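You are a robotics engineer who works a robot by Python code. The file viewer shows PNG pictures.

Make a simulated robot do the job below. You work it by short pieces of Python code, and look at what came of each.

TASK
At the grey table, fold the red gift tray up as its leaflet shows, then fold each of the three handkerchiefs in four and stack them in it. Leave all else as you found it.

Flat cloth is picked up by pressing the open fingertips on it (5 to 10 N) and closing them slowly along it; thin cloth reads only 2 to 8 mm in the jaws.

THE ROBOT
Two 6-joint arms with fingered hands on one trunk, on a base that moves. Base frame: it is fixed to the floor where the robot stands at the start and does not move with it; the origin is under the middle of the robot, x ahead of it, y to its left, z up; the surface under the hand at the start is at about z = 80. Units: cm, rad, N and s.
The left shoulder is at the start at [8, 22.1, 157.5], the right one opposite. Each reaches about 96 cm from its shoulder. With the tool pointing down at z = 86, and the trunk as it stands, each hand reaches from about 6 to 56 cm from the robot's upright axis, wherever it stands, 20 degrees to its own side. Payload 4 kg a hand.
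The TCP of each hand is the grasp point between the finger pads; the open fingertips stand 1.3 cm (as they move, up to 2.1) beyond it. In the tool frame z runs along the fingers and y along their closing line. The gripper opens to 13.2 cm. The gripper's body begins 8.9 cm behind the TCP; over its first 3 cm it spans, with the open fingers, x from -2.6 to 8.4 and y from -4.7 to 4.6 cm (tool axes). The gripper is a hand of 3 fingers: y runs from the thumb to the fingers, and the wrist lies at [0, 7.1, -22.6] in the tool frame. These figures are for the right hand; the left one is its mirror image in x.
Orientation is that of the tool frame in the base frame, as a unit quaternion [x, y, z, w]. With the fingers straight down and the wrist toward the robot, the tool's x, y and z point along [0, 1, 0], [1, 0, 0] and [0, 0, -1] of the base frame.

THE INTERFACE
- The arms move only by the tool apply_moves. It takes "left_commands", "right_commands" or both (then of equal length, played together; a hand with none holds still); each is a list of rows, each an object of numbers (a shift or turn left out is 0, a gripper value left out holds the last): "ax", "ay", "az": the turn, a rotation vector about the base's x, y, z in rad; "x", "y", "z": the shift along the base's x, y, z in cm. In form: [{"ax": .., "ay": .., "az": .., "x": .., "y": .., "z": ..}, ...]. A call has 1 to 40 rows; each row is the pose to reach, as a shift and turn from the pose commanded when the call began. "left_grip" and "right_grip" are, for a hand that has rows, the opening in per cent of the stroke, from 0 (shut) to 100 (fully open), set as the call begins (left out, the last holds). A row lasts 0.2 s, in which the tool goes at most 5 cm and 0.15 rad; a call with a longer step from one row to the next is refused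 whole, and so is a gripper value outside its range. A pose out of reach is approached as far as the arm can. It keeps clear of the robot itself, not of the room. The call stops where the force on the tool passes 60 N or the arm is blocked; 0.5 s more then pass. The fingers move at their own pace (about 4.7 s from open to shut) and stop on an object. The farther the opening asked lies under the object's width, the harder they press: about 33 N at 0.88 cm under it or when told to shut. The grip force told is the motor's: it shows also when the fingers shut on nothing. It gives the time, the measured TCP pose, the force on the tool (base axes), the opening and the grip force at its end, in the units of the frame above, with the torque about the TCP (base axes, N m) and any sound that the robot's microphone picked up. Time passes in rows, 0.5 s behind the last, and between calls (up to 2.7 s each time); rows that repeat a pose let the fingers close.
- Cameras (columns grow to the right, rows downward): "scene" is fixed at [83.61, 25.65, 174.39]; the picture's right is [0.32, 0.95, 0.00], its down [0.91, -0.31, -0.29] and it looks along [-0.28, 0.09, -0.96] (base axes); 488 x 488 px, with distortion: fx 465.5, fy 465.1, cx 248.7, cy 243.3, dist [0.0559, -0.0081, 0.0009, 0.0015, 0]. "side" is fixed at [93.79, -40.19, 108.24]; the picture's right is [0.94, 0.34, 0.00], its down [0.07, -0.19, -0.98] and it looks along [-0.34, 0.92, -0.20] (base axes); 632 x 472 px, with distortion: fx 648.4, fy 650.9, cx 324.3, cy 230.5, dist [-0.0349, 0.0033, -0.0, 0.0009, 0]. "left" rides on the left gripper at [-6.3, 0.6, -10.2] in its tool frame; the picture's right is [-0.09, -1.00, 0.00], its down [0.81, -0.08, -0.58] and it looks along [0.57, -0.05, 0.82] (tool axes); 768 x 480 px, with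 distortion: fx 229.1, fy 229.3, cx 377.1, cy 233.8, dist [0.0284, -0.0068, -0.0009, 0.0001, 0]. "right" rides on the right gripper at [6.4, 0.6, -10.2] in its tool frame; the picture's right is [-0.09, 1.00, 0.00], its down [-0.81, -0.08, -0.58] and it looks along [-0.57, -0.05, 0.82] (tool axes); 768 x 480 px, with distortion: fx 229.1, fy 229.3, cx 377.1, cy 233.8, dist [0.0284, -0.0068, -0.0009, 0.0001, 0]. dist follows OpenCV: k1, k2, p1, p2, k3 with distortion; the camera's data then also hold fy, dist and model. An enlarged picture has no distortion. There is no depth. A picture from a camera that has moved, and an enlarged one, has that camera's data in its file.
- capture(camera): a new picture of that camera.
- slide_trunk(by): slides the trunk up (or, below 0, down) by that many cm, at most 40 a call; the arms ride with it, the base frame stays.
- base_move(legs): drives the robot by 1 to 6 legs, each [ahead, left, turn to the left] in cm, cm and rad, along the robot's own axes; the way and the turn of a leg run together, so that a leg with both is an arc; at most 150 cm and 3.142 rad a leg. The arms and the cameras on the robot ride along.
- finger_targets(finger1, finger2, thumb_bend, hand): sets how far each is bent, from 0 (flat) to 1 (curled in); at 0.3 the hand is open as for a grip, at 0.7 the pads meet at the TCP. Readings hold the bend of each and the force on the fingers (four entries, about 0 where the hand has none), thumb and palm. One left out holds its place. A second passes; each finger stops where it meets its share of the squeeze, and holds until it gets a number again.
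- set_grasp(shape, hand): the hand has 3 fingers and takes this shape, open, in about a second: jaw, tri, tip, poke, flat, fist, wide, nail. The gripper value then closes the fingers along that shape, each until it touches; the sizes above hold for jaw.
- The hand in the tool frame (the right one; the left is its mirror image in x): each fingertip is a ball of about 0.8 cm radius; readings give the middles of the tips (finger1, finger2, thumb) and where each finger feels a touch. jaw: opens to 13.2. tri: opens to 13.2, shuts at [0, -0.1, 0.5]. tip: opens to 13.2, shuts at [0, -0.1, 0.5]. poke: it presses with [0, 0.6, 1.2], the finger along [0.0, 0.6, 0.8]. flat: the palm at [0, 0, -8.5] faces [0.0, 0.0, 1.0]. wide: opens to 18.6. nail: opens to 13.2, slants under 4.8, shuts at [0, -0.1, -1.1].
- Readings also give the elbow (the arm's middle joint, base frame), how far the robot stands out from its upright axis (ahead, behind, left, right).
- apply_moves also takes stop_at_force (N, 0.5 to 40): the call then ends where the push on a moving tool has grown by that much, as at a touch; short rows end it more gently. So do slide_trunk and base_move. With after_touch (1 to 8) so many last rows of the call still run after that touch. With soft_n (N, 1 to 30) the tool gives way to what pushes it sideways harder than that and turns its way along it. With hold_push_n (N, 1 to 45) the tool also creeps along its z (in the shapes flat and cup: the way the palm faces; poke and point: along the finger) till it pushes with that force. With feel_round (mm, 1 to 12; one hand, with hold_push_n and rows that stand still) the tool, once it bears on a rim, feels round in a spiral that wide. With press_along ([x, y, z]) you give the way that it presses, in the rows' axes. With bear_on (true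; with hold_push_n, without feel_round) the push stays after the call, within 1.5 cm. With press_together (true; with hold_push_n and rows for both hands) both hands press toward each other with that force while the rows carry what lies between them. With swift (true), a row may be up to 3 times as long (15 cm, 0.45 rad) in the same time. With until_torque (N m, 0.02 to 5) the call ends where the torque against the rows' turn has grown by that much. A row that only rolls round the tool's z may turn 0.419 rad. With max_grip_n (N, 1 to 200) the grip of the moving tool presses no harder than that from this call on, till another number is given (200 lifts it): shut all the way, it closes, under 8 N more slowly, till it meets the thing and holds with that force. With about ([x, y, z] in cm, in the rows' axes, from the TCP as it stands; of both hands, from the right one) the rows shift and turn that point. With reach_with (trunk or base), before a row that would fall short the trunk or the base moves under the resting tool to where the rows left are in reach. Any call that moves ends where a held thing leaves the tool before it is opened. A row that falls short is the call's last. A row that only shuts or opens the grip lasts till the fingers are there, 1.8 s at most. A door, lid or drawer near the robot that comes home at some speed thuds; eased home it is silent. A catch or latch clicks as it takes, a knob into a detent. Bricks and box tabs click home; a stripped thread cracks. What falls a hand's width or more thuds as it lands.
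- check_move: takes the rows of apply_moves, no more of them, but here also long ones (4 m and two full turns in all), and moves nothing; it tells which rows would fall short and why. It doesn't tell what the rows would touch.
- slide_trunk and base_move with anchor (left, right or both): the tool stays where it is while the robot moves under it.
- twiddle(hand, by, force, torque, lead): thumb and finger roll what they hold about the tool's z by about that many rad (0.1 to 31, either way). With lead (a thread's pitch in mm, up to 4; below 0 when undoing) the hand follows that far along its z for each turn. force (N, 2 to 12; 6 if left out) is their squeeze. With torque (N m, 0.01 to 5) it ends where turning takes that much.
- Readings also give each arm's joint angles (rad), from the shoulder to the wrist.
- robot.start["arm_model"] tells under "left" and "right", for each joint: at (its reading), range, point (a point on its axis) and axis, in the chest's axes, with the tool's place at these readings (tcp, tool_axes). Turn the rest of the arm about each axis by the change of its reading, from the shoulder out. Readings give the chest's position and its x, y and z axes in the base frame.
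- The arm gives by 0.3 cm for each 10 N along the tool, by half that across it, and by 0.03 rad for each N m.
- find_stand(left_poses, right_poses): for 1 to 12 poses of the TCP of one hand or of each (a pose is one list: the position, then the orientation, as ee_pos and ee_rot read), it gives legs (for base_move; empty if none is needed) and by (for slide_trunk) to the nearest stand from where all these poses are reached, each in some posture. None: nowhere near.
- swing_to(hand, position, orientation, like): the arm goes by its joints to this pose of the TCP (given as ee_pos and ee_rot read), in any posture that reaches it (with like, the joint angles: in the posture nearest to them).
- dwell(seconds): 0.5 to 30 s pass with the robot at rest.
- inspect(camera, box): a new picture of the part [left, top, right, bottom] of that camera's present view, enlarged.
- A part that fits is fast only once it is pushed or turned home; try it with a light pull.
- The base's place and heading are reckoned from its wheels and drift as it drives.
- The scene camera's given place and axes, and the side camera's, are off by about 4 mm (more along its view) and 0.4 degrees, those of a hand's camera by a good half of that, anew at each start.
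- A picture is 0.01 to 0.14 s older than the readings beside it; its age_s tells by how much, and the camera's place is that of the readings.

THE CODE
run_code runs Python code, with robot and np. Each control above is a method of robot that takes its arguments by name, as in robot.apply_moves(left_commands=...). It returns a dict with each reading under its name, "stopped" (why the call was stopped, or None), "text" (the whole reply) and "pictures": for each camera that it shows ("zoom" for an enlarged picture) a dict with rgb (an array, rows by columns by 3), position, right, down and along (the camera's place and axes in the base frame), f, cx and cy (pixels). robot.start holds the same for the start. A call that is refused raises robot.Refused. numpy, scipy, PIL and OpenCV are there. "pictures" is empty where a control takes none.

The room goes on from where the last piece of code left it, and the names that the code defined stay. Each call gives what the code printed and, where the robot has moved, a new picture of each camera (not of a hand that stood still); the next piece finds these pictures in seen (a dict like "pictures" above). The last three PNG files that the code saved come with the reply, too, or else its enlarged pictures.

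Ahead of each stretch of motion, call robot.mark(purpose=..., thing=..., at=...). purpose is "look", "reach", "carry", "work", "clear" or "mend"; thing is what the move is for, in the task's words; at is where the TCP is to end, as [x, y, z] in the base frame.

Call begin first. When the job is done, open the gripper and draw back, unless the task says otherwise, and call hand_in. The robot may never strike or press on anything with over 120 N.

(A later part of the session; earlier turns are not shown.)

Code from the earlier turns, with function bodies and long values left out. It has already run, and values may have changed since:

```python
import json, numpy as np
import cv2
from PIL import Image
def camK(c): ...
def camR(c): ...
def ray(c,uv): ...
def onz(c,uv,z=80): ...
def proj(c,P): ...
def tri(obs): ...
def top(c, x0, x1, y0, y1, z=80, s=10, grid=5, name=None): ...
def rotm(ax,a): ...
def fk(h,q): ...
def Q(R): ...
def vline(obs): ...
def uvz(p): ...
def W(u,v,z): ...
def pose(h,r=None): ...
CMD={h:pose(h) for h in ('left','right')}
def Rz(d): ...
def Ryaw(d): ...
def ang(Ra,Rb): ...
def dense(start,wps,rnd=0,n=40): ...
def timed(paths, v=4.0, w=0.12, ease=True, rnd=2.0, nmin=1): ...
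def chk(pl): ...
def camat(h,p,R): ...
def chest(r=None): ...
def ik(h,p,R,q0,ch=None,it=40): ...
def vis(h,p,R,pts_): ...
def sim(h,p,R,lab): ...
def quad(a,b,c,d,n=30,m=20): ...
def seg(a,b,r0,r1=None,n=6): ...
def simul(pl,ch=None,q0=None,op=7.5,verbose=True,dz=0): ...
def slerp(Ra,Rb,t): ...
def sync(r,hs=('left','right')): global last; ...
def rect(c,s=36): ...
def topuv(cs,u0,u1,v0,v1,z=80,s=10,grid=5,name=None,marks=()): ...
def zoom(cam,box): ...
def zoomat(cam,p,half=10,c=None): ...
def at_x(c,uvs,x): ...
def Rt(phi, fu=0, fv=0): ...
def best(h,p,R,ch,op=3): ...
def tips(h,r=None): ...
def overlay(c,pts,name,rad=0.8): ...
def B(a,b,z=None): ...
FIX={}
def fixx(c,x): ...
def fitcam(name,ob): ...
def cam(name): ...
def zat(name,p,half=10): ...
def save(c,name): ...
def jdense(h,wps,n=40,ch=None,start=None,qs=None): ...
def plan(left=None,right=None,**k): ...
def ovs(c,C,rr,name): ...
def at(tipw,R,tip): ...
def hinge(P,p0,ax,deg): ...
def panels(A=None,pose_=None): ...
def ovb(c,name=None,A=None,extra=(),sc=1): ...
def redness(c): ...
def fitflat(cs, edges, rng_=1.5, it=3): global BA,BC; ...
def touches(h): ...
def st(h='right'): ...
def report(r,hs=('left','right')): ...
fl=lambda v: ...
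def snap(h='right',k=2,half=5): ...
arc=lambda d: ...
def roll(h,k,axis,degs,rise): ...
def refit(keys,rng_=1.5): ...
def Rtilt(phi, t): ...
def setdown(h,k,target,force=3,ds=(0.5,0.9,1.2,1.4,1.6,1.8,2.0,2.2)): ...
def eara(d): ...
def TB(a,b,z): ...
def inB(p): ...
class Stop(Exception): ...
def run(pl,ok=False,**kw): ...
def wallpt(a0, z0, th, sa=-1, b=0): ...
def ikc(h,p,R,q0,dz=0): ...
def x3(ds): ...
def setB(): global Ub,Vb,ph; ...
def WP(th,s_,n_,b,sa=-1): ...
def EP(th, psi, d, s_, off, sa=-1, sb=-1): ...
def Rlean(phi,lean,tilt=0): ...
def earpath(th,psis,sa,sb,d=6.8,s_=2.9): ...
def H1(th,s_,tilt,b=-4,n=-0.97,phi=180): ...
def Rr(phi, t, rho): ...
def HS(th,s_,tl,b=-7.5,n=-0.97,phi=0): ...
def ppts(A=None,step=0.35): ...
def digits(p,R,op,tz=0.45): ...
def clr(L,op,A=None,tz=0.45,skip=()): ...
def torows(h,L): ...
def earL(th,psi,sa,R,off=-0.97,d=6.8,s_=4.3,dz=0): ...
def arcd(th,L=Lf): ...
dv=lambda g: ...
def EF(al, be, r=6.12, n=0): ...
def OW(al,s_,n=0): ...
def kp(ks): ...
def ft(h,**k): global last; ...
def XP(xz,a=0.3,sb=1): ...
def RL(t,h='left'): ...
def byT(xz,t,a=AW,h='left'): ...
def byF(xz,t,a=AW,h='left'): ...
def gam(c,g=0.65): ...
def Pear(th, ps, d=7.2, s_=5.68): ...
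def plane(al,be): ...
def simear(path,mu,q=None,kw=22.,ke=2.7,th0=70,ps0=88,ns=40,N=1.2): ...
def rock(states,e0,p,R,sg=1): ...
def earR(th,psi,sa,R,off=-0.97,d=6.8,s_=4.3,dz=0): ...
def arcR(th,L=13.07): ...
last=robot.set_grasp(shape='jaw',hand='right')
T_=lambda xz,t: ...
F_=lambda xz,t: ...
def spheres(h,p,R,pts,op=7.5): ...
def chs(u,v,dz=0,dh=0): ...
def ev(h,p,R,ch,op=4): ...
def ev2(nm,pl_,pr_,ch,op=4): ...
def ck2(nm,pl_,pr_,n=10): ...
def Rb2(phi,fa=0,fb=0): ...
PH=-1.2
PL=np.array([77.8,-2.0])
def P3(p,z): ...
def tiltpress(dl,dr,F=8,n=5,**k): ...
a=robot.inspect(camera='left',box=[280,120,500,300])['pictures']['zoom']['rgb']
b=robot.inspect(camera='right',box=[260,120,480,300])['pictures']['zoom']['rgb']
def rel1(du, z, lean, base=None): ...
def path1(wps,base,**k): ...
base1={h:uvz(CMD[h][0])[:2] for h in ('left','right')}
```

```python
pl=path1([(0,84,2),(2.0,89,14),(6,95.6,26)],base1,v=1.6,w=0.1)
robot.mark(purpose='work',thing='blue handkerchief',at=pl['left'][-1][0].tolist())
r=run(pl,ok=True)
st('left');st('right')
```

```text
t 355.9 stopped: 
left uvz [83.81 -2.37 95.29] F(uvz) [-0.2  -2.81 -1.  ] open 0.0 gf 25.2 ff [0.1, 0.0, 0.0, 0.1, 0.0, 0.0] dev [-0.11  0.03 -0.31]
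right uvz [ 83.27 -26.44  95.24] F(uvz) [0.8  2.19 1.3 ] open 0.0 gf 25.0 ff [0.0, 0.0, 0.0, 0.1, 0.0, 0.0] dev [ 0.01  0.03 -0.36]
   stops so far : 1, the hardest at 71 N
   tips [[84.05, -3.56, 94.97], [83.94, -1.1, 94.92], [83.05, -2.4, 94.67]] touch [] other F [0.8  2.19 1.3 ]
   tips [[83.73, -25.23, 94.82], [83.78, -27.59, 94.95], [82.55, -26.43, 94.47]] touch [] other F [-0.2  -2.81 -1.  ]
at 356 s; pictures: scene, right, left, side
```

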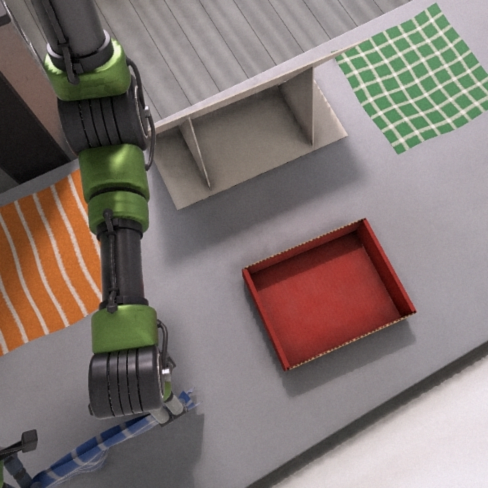

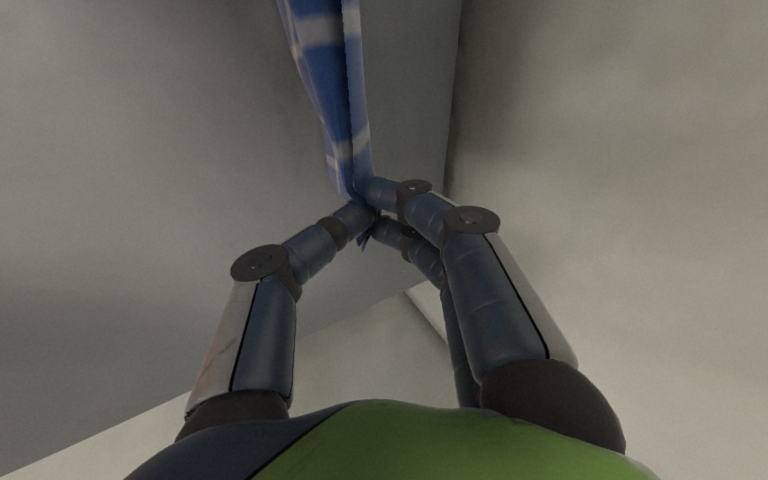

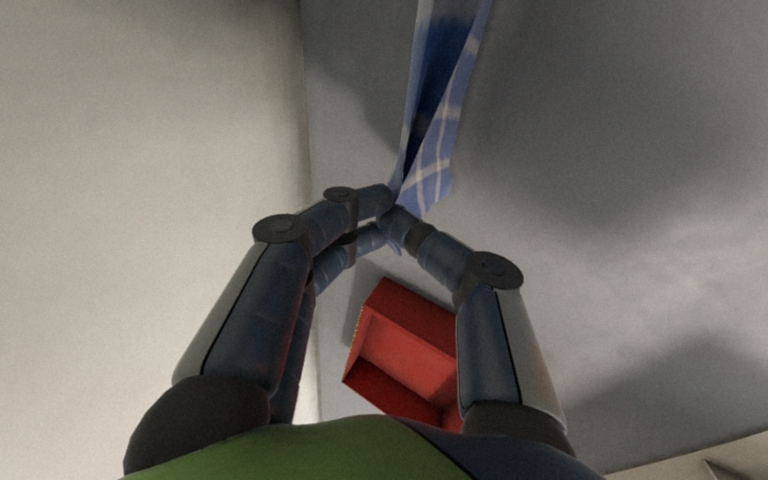

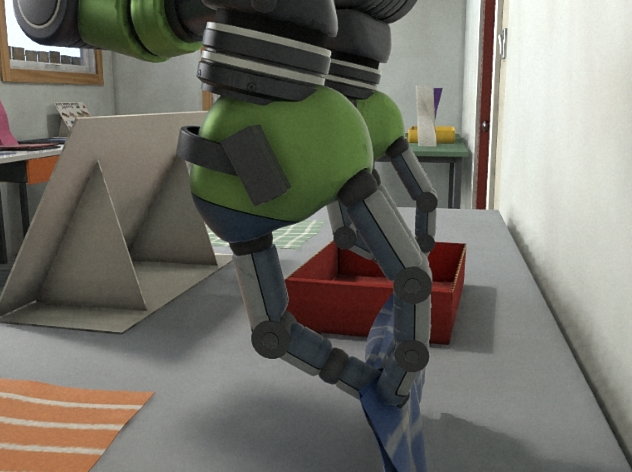

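```python
a=robot.inspect(camera='left',box=[330,0,560,270])['pictures']['zoom']['rgb']; b=robot.inspect(camera='right',box=[230,0,460,270])['pictures']['zoom']['rgb']
c=robot.inspect(camera='scene',box=[0,360,220,488])['pictures']['zoom']['rgb']; d=robot.inspect(camera='side',box=[290,250,490,472])['pictures']['zoom']['rgb']
def hs(L,H=560):
    return np.hstack([cv2.resize(x,(int(x.shape[1]*H/x.shape[0]),H),interpolation=cv2.INTER_CUBIC) for x in L])
Image.fromarray(hs([a,b,d],640)).save('z.png'); Image.fromarray(c).save('z2.png')
```

```text
at 358 s; pictures: z2.png
```

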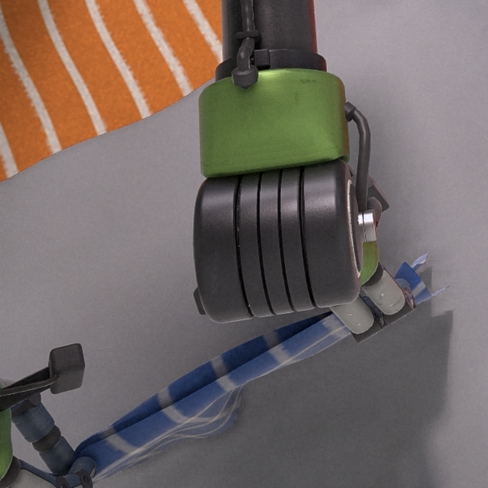

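View z.png

```text
The path z.png is not an absolute path, it should start with `/`. Maybe you meant /z.png?
```

```python
import os; print(os.getcwd(), a.shape,b.shape,d.shape)
Image.fromarray(hs([a,b,d],480)).save('z3.png')
```

```text
/workdir/runs/start0 (480, 768, 3) (480, 768, 3) (472, 632, 3)
at 358 s; pictures: none, as the robot has not moved
```

```python
Image.fromarray(np.hstack([a,b])).save('z.png'); Image.fromarray(d).save('z3.png')
```

```text
at 358 s; pictures: z.png, z3.png
```

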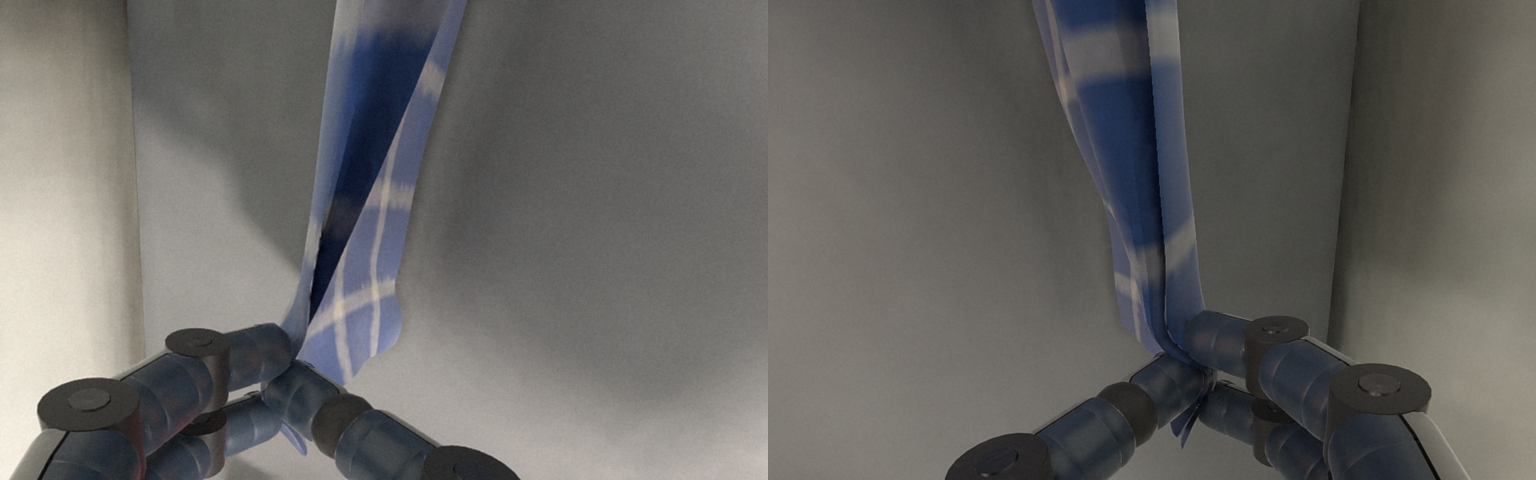

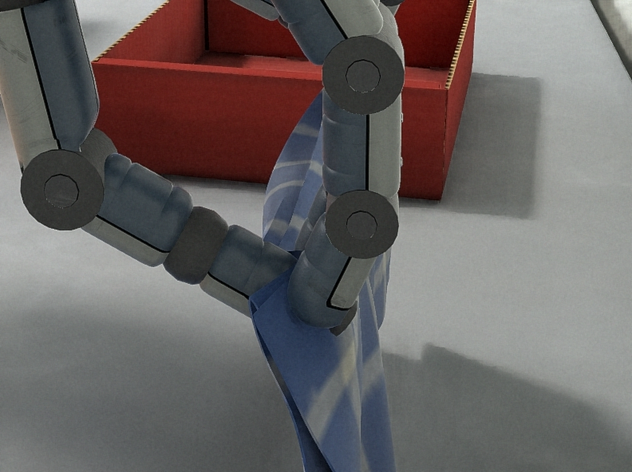

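```python
zl=robot.inspect(camera='left',box=[330,0,560,270])['pictures']['zoom']; zr=robot.inspect(camera='right',box=[230,0,460,270])['pictures']['zoom']
for nm,c,px in (('L corner',zl,(401,335)),('L edge',zl,(397,280)),('L edge2',zl,(420,190)),('R',zr,(348,300)),('R2',zr,(345,240))):
    print(nm,[uvz(onz(c,px,z)).round(1).tolist() for z in (80,81,82,84)])
for w in [(-3,83.6,26),(-5,83.6,26),(-6,83.6,26),(-7,83.6,22),(-5,83.8,32),(-3,83.8,35),(9,95.3,27)]:
    l=rel1(*w,base=base1); ev2(str(w),l['left'],l['right'],chest(),op=3)
```

```text
L corner [[[82.0, 0.8, 80.0]], [[81.9, 0.4, 81.0]], [[81.8, 0.0, 82.0]], [[81.7, -0.7, 84.0]]]
L edge [[[83.2, -2.2, 80.0]], [[83.0, -2.5, 81.0]], [[82.9, -2.7, 82.0]], [[82.6, -3.2, 84.0]]]
L edge2 [[[83.3, -6.7, 80.0]], [[83.2, -6.8, 81.0]], [[83.0, -6.9, 82.0]], [[82.7, -7.0, 84.0]]]
R [[[84.6, -28.3, 80.0]], [[84.4, -27.9, 81.0]], [[84.2, -27.6, 82.0]], [[83.7, -26.9, 84.0]]]
R2 [[[85.1, -25.0, 80.0]], [[84.9, -24.8, 81.0]], [[84.7, -24.6, 82.0]], [[84.2, -24.2, 84.0]]]
   (-3, 83.6, 26) l[e0.00 j4 1.34 mg 0.43(j5) cl 5] r[e0.00 j4 1.44 mg 0.40(j5) cl 38] aa 6.1
   (-5, 83.6, 26) l[e0.00 j4 1.40 mg 0.43(j5) cl 4] r[e0.00 j4 1.49 mg 0.40(j5) cl 39] aa 6.1
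   (-6, 83.6, 26) l[e0.00 j4 1.42 mg 0.42(j5) cl 4] r[e0.00 j4 1.52 mg 0.40(j5) cl 39] aa 6.1
   (-7, 83.6, 22) l[e0.00 j4 1.41 mg 0.36(j5) cl 4] r[e0.00 j4 1.51 mg 0.32(j5) cl 39] aa 6.1
   (-5, 83.8, 32) l[e0.00 j4 1.44 mg 0.53(j5) cl 3] r[e0.00 j4 1.54 mg 0.51(j5) cl 39] aa 6.1
   (-3, 83.8, 35) l[e0.00 j4 1.41 mg 0.59(j5) cl 3] r[e0.00 j4 1.50 mg 0.57(j5) cl 39] aa 6.1
   (9, 95.3, 27) l[e0.00 j4 1.35 mg 0.17(j5) cl 10] r[e0.00 j4 1.45 mg 0.13(j5) cl 38] aa 6.1
at 358 s; pictures: 744_zoom.png, 745_zoom.png
```

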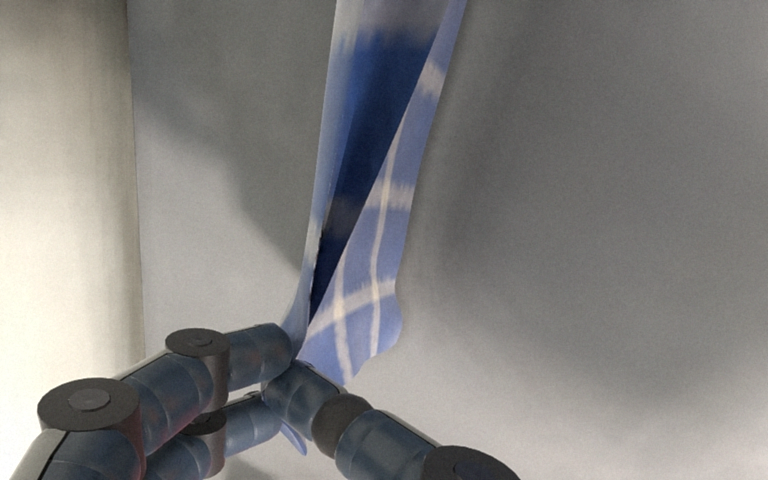

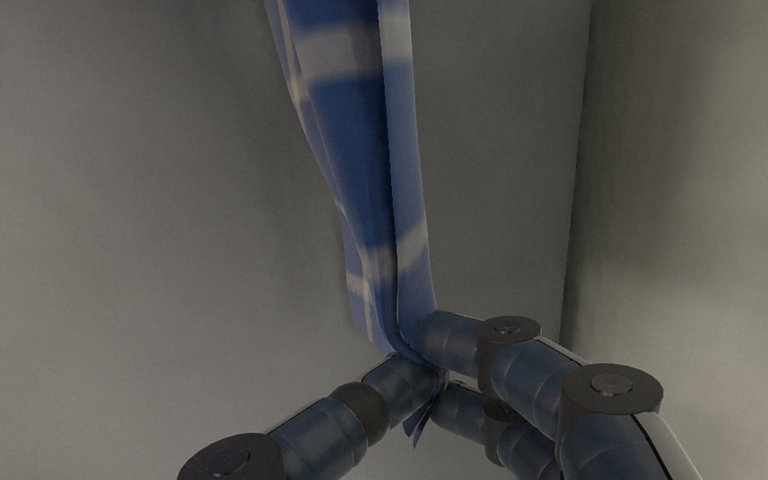

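```python
for h in ('left','right'): CMD[h]=pose(h)
base1={h:uvz(CMD[h][0])[:2]-6*np.array([np.cos(np.radians(PH)),np.sin(np.radians(PH))]) for h in ('left','right')}
pl=path1([(4.6,93.4,26),(1.5,92.0,26),(-2.5,88.3,26),(-5.5,84.8,26),(-6.8,83.6,26)],base1,v=1.4,w=0.1)
o=simul(pl,op=1); print(chk(pl)['text'].split('\n')[0])
robot.mark(purpose='work',thing='blue handkerchief',at=pl['left'][-1][0].tolist())
r=run(pl,ok=True)
st('left');st('right')
```

```text
left n 15 ikerr 0.000 margin 0.14 (j5 row 0) stand 3.2 (row 14) wall 16.8 q [-0.46 -0.07  0.    1.45  0.11 -1.58  0.48]
right n 15 ikerr 0.000 margin 0.10 (j5 row 0) stand 37.5 (row 0) wall 17.3 q [-0.16 -0.15  0.    1.54  0.02 -1.61  0.13]
arm-arm 6.1 (row 10)
every row is in reach
t 361.3 stopped: 
left uvz [71.05 -2.07 83.66] F(uvz) [ 0.47 -3.64  0.3 ] open 0.0 gf 25.3 ff [0.0, 0.0, 0.0, 0.0, 0.0, 0.0] dev [0.03 0.04 0.06]
right uvz [ 70.51 -26.18  83.65] F(uvz) [0.93 2.37 1.3 ] open 0.0 gf 24.9 ff [0.1, 0.0, 0.0, 0.0, 0.0, 0.0] dev [ 0.04 -0.01  0.05]
   stops so far : 1, the hardest at 71 N
   tips [[71.29, -3.26, 83.34], [71.18, -0.8, 83.29], [70.29, -2.1, 83.03]] touch [] other F [0.93 2.37 1.3 ]
   tips [[70.97, -24.96, 83.23], [71.02, -27.32, 83.36], [69.79, -26.17, 82.88]] touch [] other F [ 0.47 -3.64  0.3 ]
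at 361 s; pictures: scene, right, left, side
```

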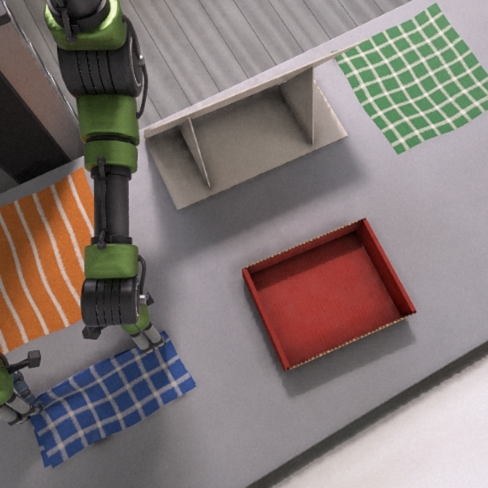

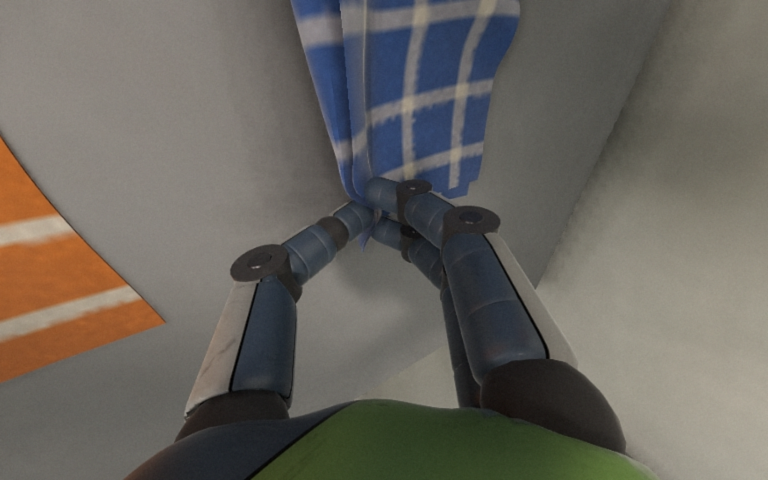

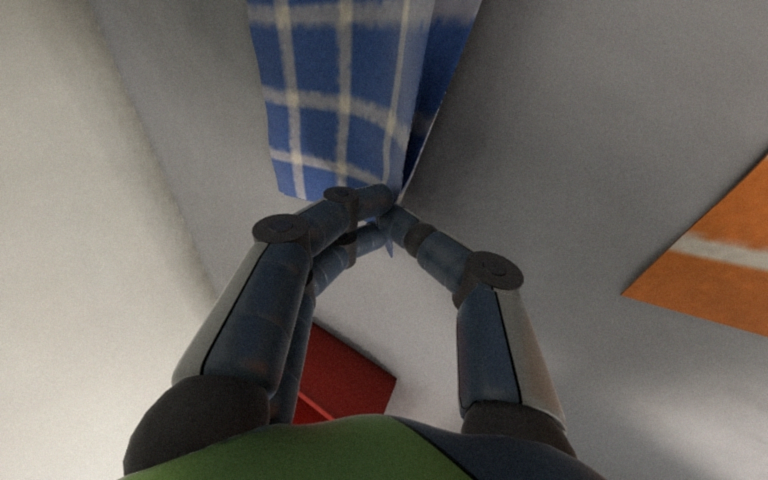

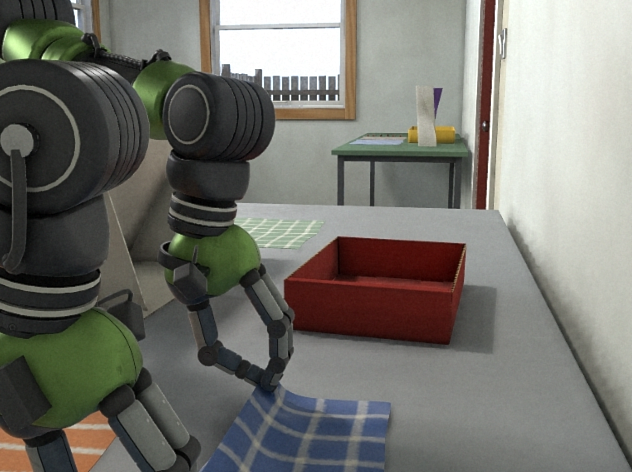

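```python
robot.mark(purpose='clear',thing='blue handkerchief',at=CMD['left'][0].tolist())
r=run({h:[CMD[h]]*5 for h in ('left','right')},left_grip=26,right_grip=26,ok=True)
st('left');st('right')
sd=robot.inspect(camera='side',box=[170,330,420,472])['pictures']['zoom']; sc=robot.inspect(camera='scene',box=[10,300,210,488])['pictures']['zoom']
Image.fromarray(hs([sd['rgb'],sc['rgb']],560)).save('z.png')
```

```text
t 363.2 stopped: 
left uvz [71.04 -2.03 83.65] F(uvz) [ 0.22 -1.05  0.3 ] open 3.42 gf 0.1 ff [0.0, 0.0, 0.0, 0.1, 0.0, 0.0] dev [0.03 0.08 0.05]
right uvz [ 70.49 -26.23  83.64] F(uvz) [ 0.62 -0.52  2.  ] open 3.43 gf 0.3 ff [0.0, 0.1, 0.0, 0.0, 0.0, 0.1] dev [ 0.02 -0.05  0.04]
   stops so far : 1, the hardest at 71 N
   tips [[73.5, -3.25, 84.33], [73.45, -0.8, 84.25], [68.99, -2.06, 82.17]] touch [] other F [ 0.62 -0.52  2.  ]
   tips [[72.98, -24.97, 84.35], [73.02, -27.36, 84.3], [68.34, -26.29, 82.07]] touch [] other F [ 0.22 -1.05  0.3 ]
at 363 s; pictures: scene, right, left, side, z.png
```

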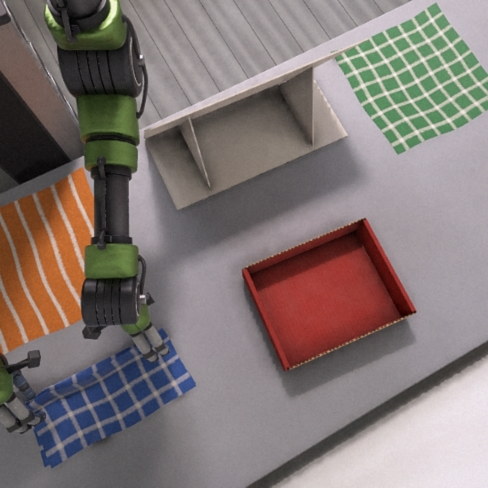

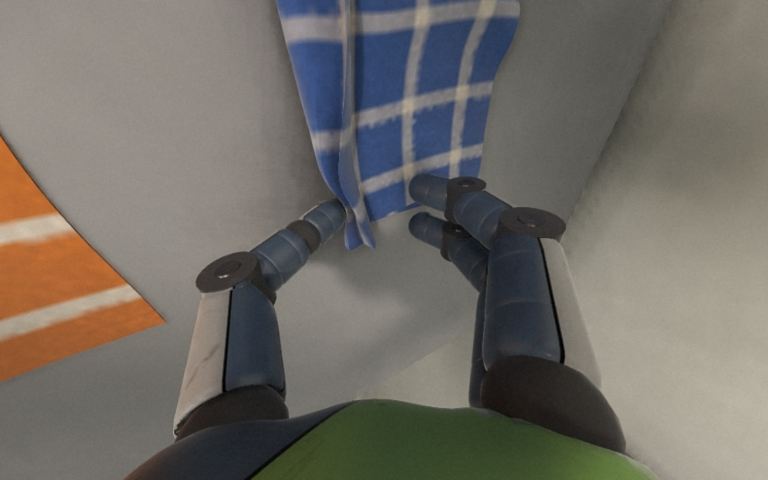

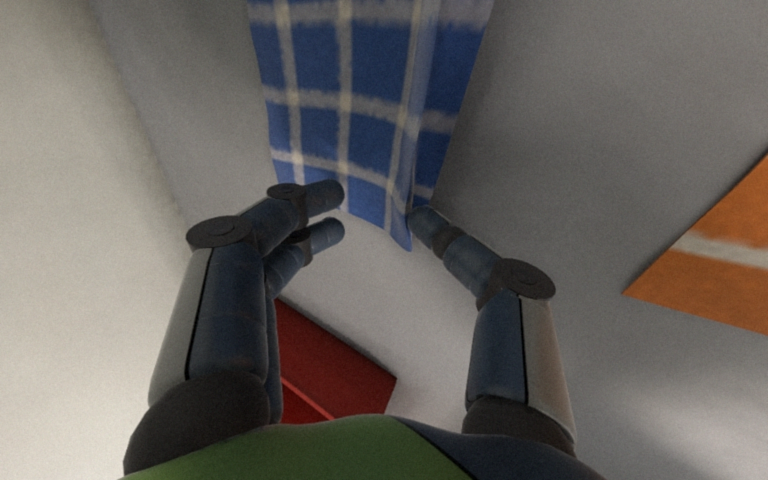

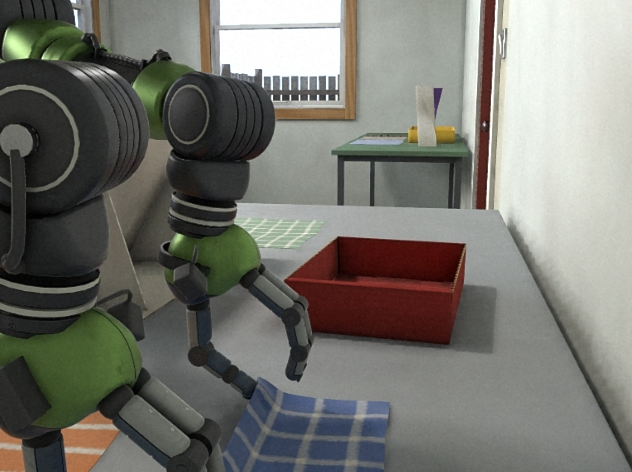

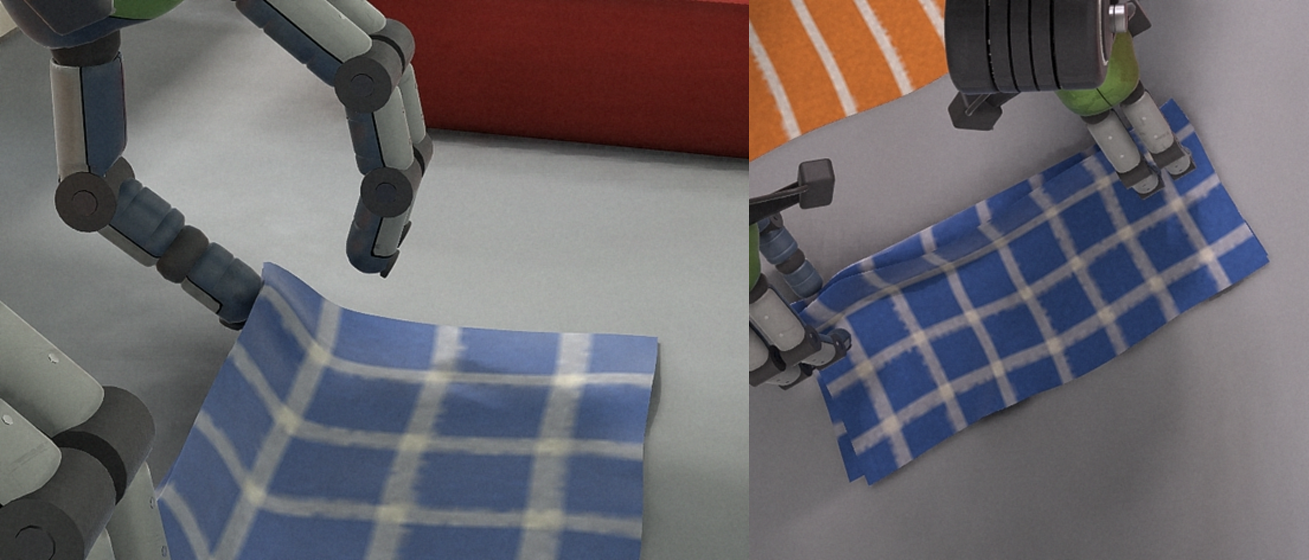

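```python
pl=path1([(-8.6,84.2,23),(-9.2,86.5,20),(-7.5,89.5,19)],base1,v=1.4,w=0.1)
o=simul(pl,op=3); print(chk(pl)['text'].split('\n')[0])
assert o['left'][1][:,3].min()>1.5
robot.mark(purpose='clear',thing='blue handkerchief',at=pl['left'][-1][0].tolist())
r=run(pl,ok=True)
def look2():
    sd=robot.inspect(camera='side',box=[170,330,420,472])['pictures']['zoom']; sc=robot.inspect(camera='scene',box=[10,300,210,488])['pictures']['zoom']
    Image.fromarray(hs([sd['rgb'],sc['rgb']],560)).save('z.png')
look2()
```

```text
left n 8 ikerr 0.000 margin 0.13 (j5 row 7) stand 3.3 (row 0) wall 28.8 q [-0.43 -0.04  0.    1.61  0.17 -1.88  0.49]
right n 8 ikerr 0.000 margin 0.09 (j5 row 7) stand 37.9 (row 4) wall 29.3 q [-0.15 -0.13  0.    1.69  0.04 -1.92  0.12]
arm-arm 6.1 (row 0)
every row is in reach
t 365.3 stopped: 
left uvz [70.29 -2.06 89.48] F(uvz) [-0.24 -0.77 -0.6 ] open 3.42 gf 0.0 ff [0.1, 0.1, 0.0, 0.0, 0.0, 0.0] dev [-0.03  0.03 -0.02]
right uvz [ 69.74 -26.16  89.5 ] F(uvz) [0.54 0.21 1.2 ] open 3.43 gf 0.1 ff [0.0, 0.1, 0.1, 0.0, 0.0, 0.0] dev [-0.03  0.    0.  ]
   stops so far : 1, the hardest at 71 N
at 365 s; pictures: scene, right, left, side, z.png
```

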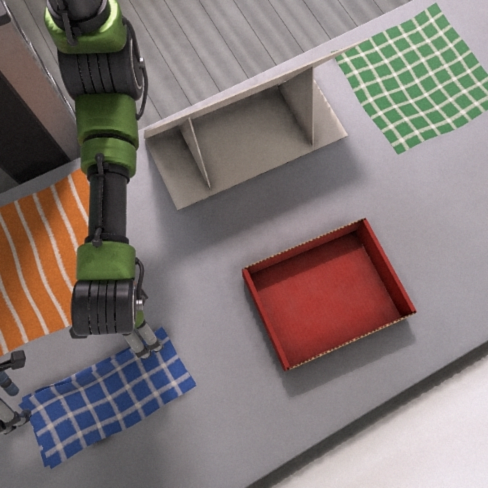

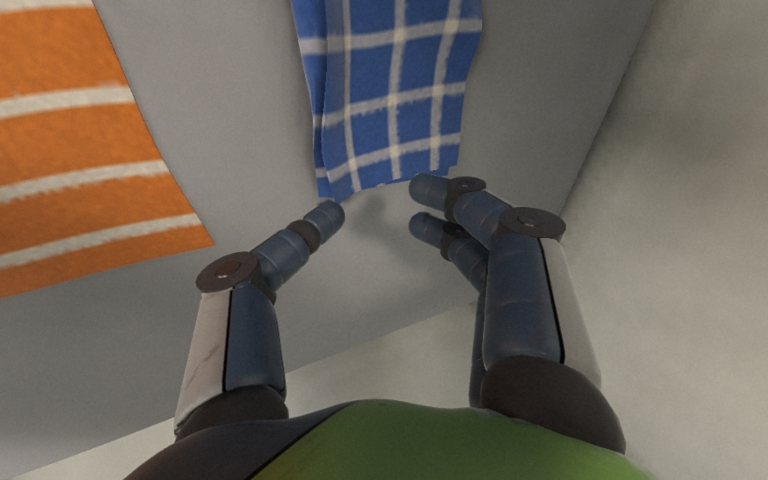

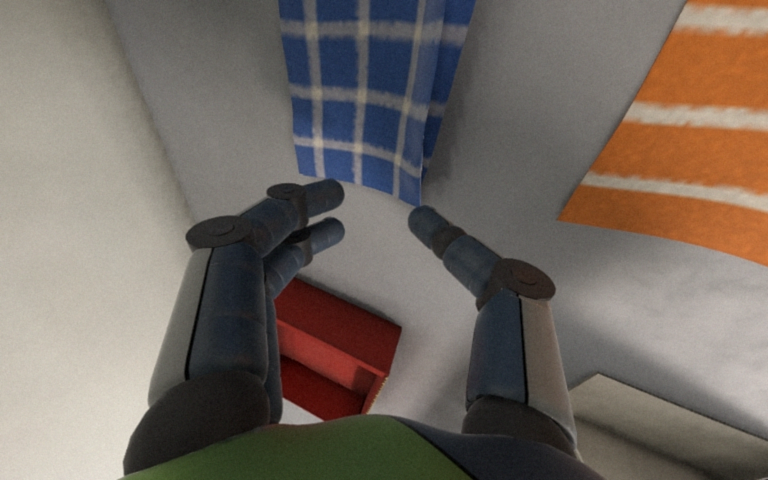

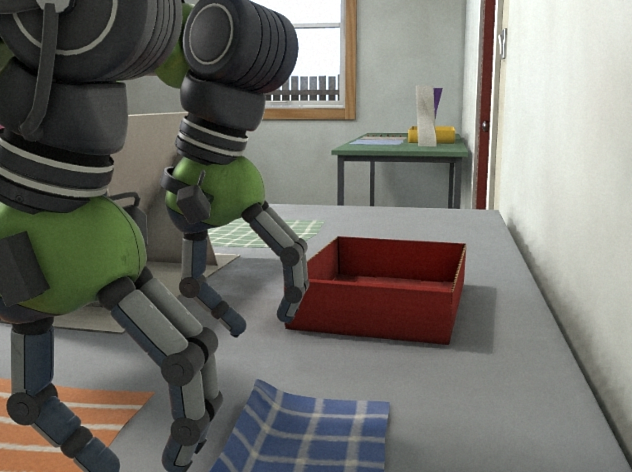

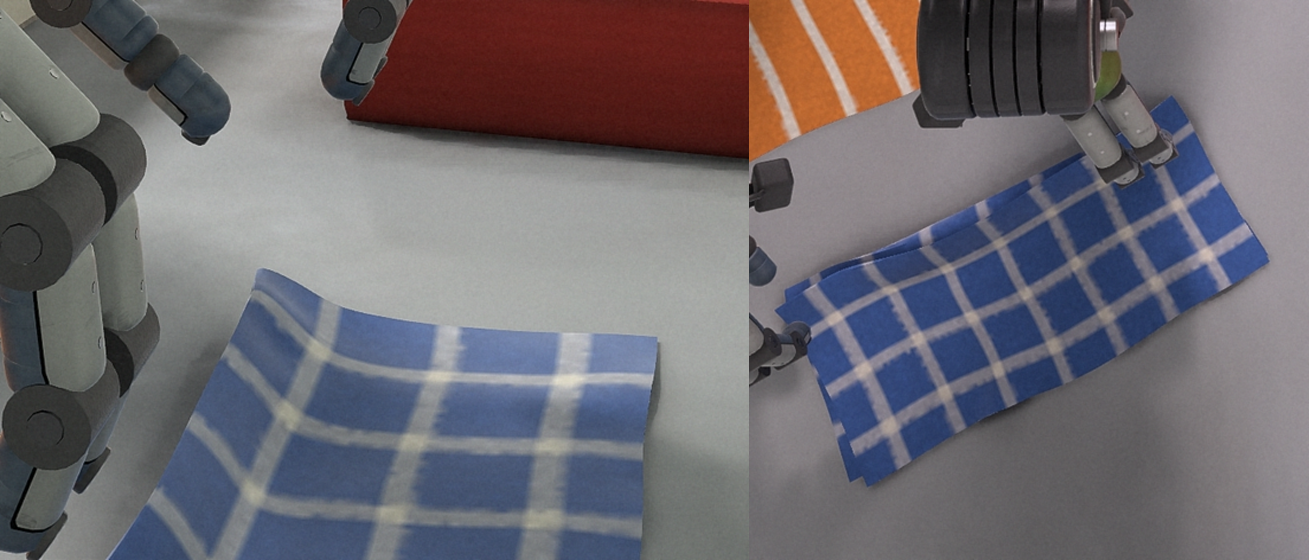

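```python
zl=robot.inspect(camera='left',box=[270,0,530,220])['pictures']['zoom']; zr=robot.inspect(camera='right',box=[250,0,510,220])['pictures']['zoom']
Image.fromarray(np.hstack([gam(zl,0.7) if False else zl['rgb'],zr['rgb']])).save('z.png')
zs=fixx(robot.inspect(camera='scene',box=[10,310,200,480])['pictures']['zoom'],FIX['scene'])
A=topuv(zs,62,88,-32,5,z=80.3,s=36,grid=2,name='t1.png')
B1=topuv([zl,zr],62,88,-32,5,z=80.3,s=36,grid=2,name='t2.png')
```

```text
at 365 s; pictures: z.png, t1.png, t2.png
```

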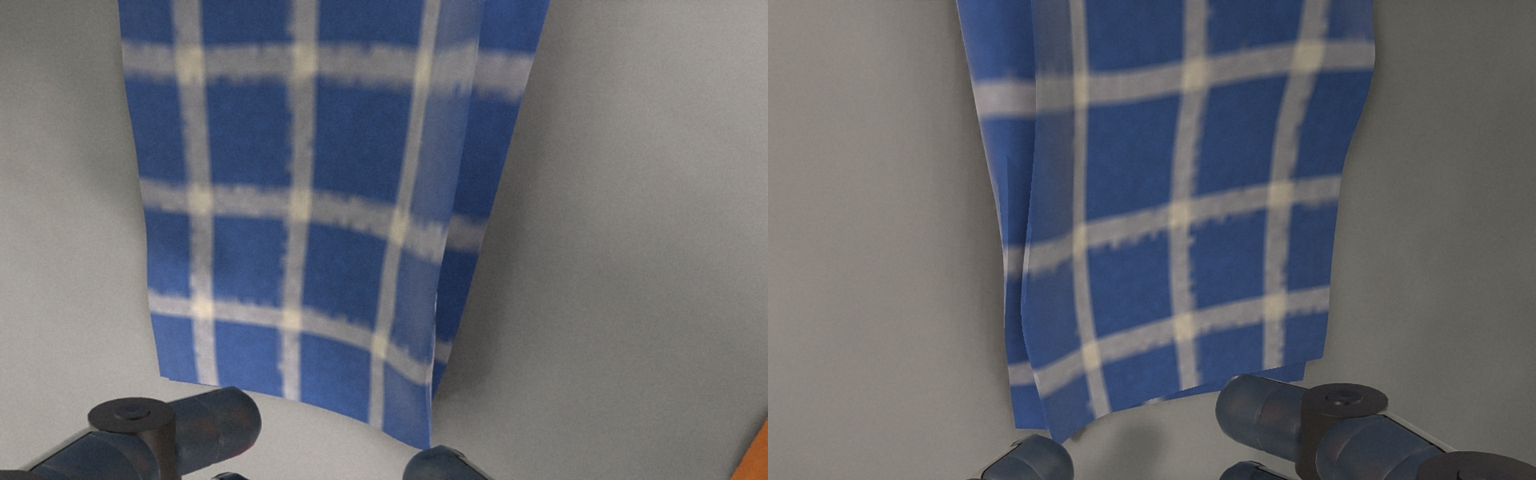

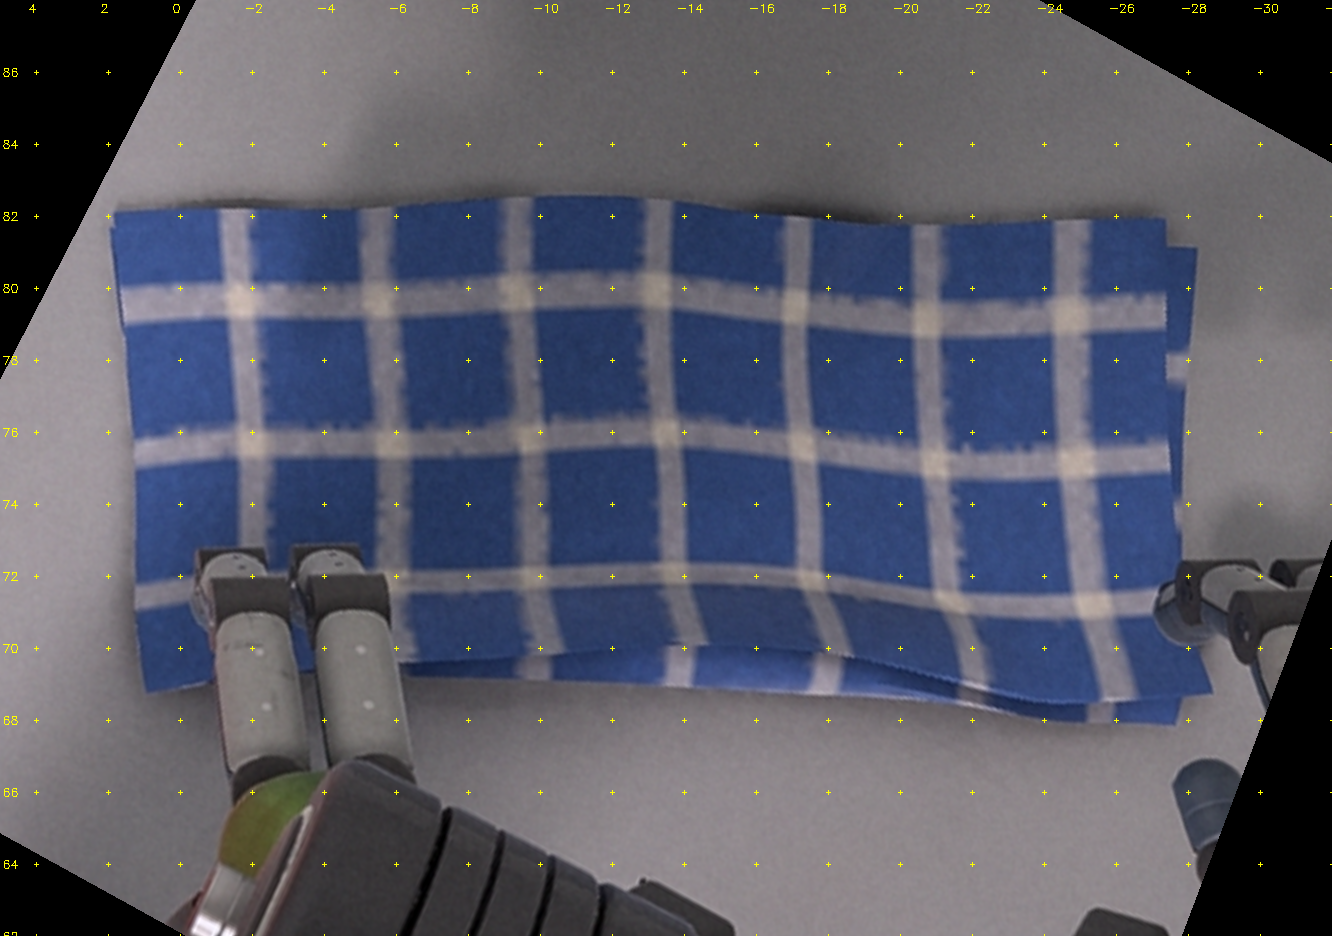

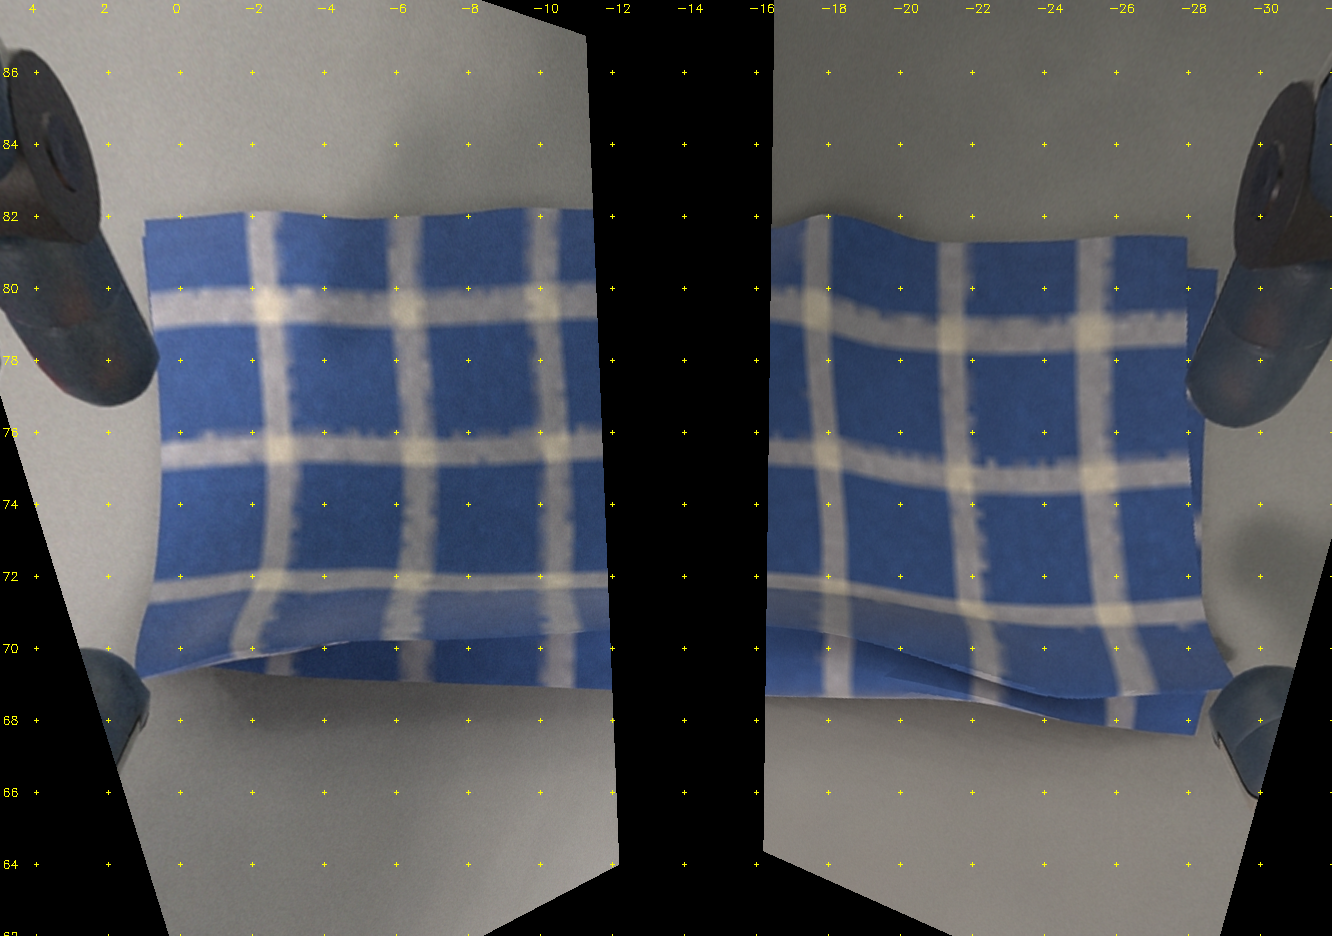

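```python
def tri_map(ps,ph_,ch_,off,z=80.3):
    # ps: (u,v) in scene map, ph_: (u,v) in hand map (both mapped at height z); off = scene->hand offset
    o1=np.array(zs['position'])+W(off[0],off[1],0); d1=W(ps[0]+off[0],ps[1]+off[1],z)-o1
    o2=np.array(ch_['position']); d2=W(ph_[0],ph_[1],z)-o2
    A=np.zeros((3,3));b=np.zeros(3)
    for o,d in ((o1,d1),(o2,d2)):
        d=d/np.linalg.norm(d);M=np.eye(3)-np.outer(d,d);A+=M;b+=M@o
    return uvz(np.linalg.solve(A,b)).round(2)
def m2(px,py): return (88-py/36,5-px/36)
print(uvz(zl['position']),uvz(zr['position']),uvz(zs['position']))
offL=(-0.25,-0.75); offR=(-0.55,-0.6)
for nm,s_,h_,c,off in [('L corner',(114,212),(145,220),zl,offL),('L x1',(240,303),(268,307),zl,offL),('L x2',(385,446),(417,452),zl,offL),('L x3',(528,442),(553,447),zl,offL),('L x4',(532,577),(555,581),zl,offL),
   ('top end',(146,692),(134,679),zl,offL),('top -6',(403,661),(401,641),zl,offL),('low -6',(398,675),(415,682),zl,offL),('top -10',(549,653),(564,633),zl,offL),('low -10',(533,679),(558,688),zl,offL),
   ('R low corner',(1197,248),(1217,270),zr,offR),('R corner',(1166,218),(1187,237),zr,offR),('R x',(935,464),(959,478),zr,offR),('R x2',(950,601),(971,607),zr,offR),('R x3',(806,580),(834,587),zr,offR),
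   ('top -18',(840,654),(841,630),zr,offR),('low -18',(823,692),(837,697),zr,offR),('top -22',(976,681),(990,671),zr,offR),('low -22',(975,705),(988,702),zr,offR),('top -26',(1122,700),(1139,694),zr,offR),('low -26',(1099,722),(1121,727),zr,offR),('top end',(1213,693),(1235,688),zr,offR),('low end',(1176,725),(1196,735),zr,offR)]:
    print(nm,tri_map(m2(*s_),m2(*h_),c,off))
```

```text
[67.38 -8.34 99.28] [ 66.78 -19.74  99.22] [ 86.58   9.94 174.5 ]
L corner [81.89  1.04 80.26]
L x1 [79.37 -2.44 80.42]
L x2 [75.4  -6.51 80.32]
L x3 [ 75.49 -10.35  80.52]
L x4 [ 71.78 -10.41  80.7 ]
top end [68.92  0.35 82.17]
top -6 [69.83 -6.47 82.91]
low -6 [69.06 -6.64 80.92]
top -10 [ 70.04 -10.42  82.77]
low -10 [ 68.89 -10.52  80.36]
R low corner [ 80.56 -28.86  80.22]
R corner [ 81.4  -27.97  80.33]
R x [ 74.61 -21.56  80.51]
R x2 [ 70.92 -21.81  81.08]
R x3 [ 71.5  -18.05  80.56]
top -18 [ 69.87 -18.38  82.7 ]
low -18 [ 68.47 -18.26  81.19]
top -22 [ 69.   -22.07  82.49]
low -22 [ 68.28 -22.1   82.22]
top -26 [ 68.47 -25.79  82.75]
low -26 [ 67.71 -25.56  81.9 ]
top end [ 68.63 -28.33  82.42]
low end [ 67.53 -27.8   81.35]
at 365 s; pictures: none, as the robot has not moved
```

```python
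Rm=Rt(PH,11); TH26=np.array([0,-2.55,0.42])
def thumb_at(u,v,z,R=Rm,t=TH26): return (W(u,v,z)-R@t,R)
Lw=[thumb_at(66.9,-4.6,84.6,Rt(PH,14)),thumb_at(68.2,-5.2,82.6),thumb_at(69.85,-5.2,81.7)]
Rw=[thumb_at(65.9,-25.5,85.0,Rt(PH,14)),thumb_at(67.05,-25.5,83.3),thumb_at(68.55,-25.5,81.95)]
pl=plan(left=Lw,right=Rw,v=1.2,w=0.1,rnd=0.8)
o=simul(pl,op=3); print(chk(pl)['text'].split('\n')[0])
assert o['left'][1][:,3].min()>1.5 and o['dm']>1
robot.mark(purpose='mend',thing='blue handkerchief',at=pl['left'][-1][0].tolist())
r=run(pl,ok=True); st('left'); st('right')
def lookh(bl=[280,100,500,280],br=[260,100,480,280]):
    a=robot.inspect(camera='left',box=bl)['pictures']['zoom']['rgb']; b=robot.inspect(camera='right',box=br)['pictures']['zoom']['rgb']
    Image.fromarray(np.hstack([a,b])).save('zh.png')
lookh(); look2()
```

```text
left n 10 ikerr 0.000 margin 0.13 (j5 row 0) stand 4.8 (row 0) wall 23.7 q [-0.44  0.17  0.    1.14  0.22 -1.76  0.47]
right n 10 ikerr 0.000 margin 0.09 (j5 row 0) stand 37.7 (row 9) wall 25.0 q [-0.15  0.03  0.    1.32  0.06 -1.85  0.12]
arm-arm 2.5 (row 8)
every row is in reach
t 367.7 stopped: 
left uvz [72.24 -5.12 82.68] F(uvz) [ 0.07 -0.72  0.1 ] open 3.42 gf 0.0 ff [0.0, 0.1, 0.1, 0.0, 0.1, 0.0] dev [-0.01  0.05  0.04]
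right uvz [ 70.93 -25.49  82.96] F(uvz) [ 0.71 -0.02  1.3 ] open 3.43 gf 0.1 ff [0.0, 0.0, 0.1, 0.1, 0.1, 0.0] dev [-0.03 -0.03  0.07]
   stops so far : 1, the hardest at 71 N
   tips [[74.79, -6.34, 82.69], [74.72, -3.89, 82.64], [69.88, -5.14, 81.79]] touch [] other F [ 0.71 -0.02  1.3 ]
   tips [[73.52, -24.24, 82.99], [73.54, -26.63, 82.96], [68.45, -25.56, 82.0]] touch [] other F [ 0.07 -0.72  0.1 ]
at 368 s; pictures: scene, right, left, side, zh.png, z.png
```

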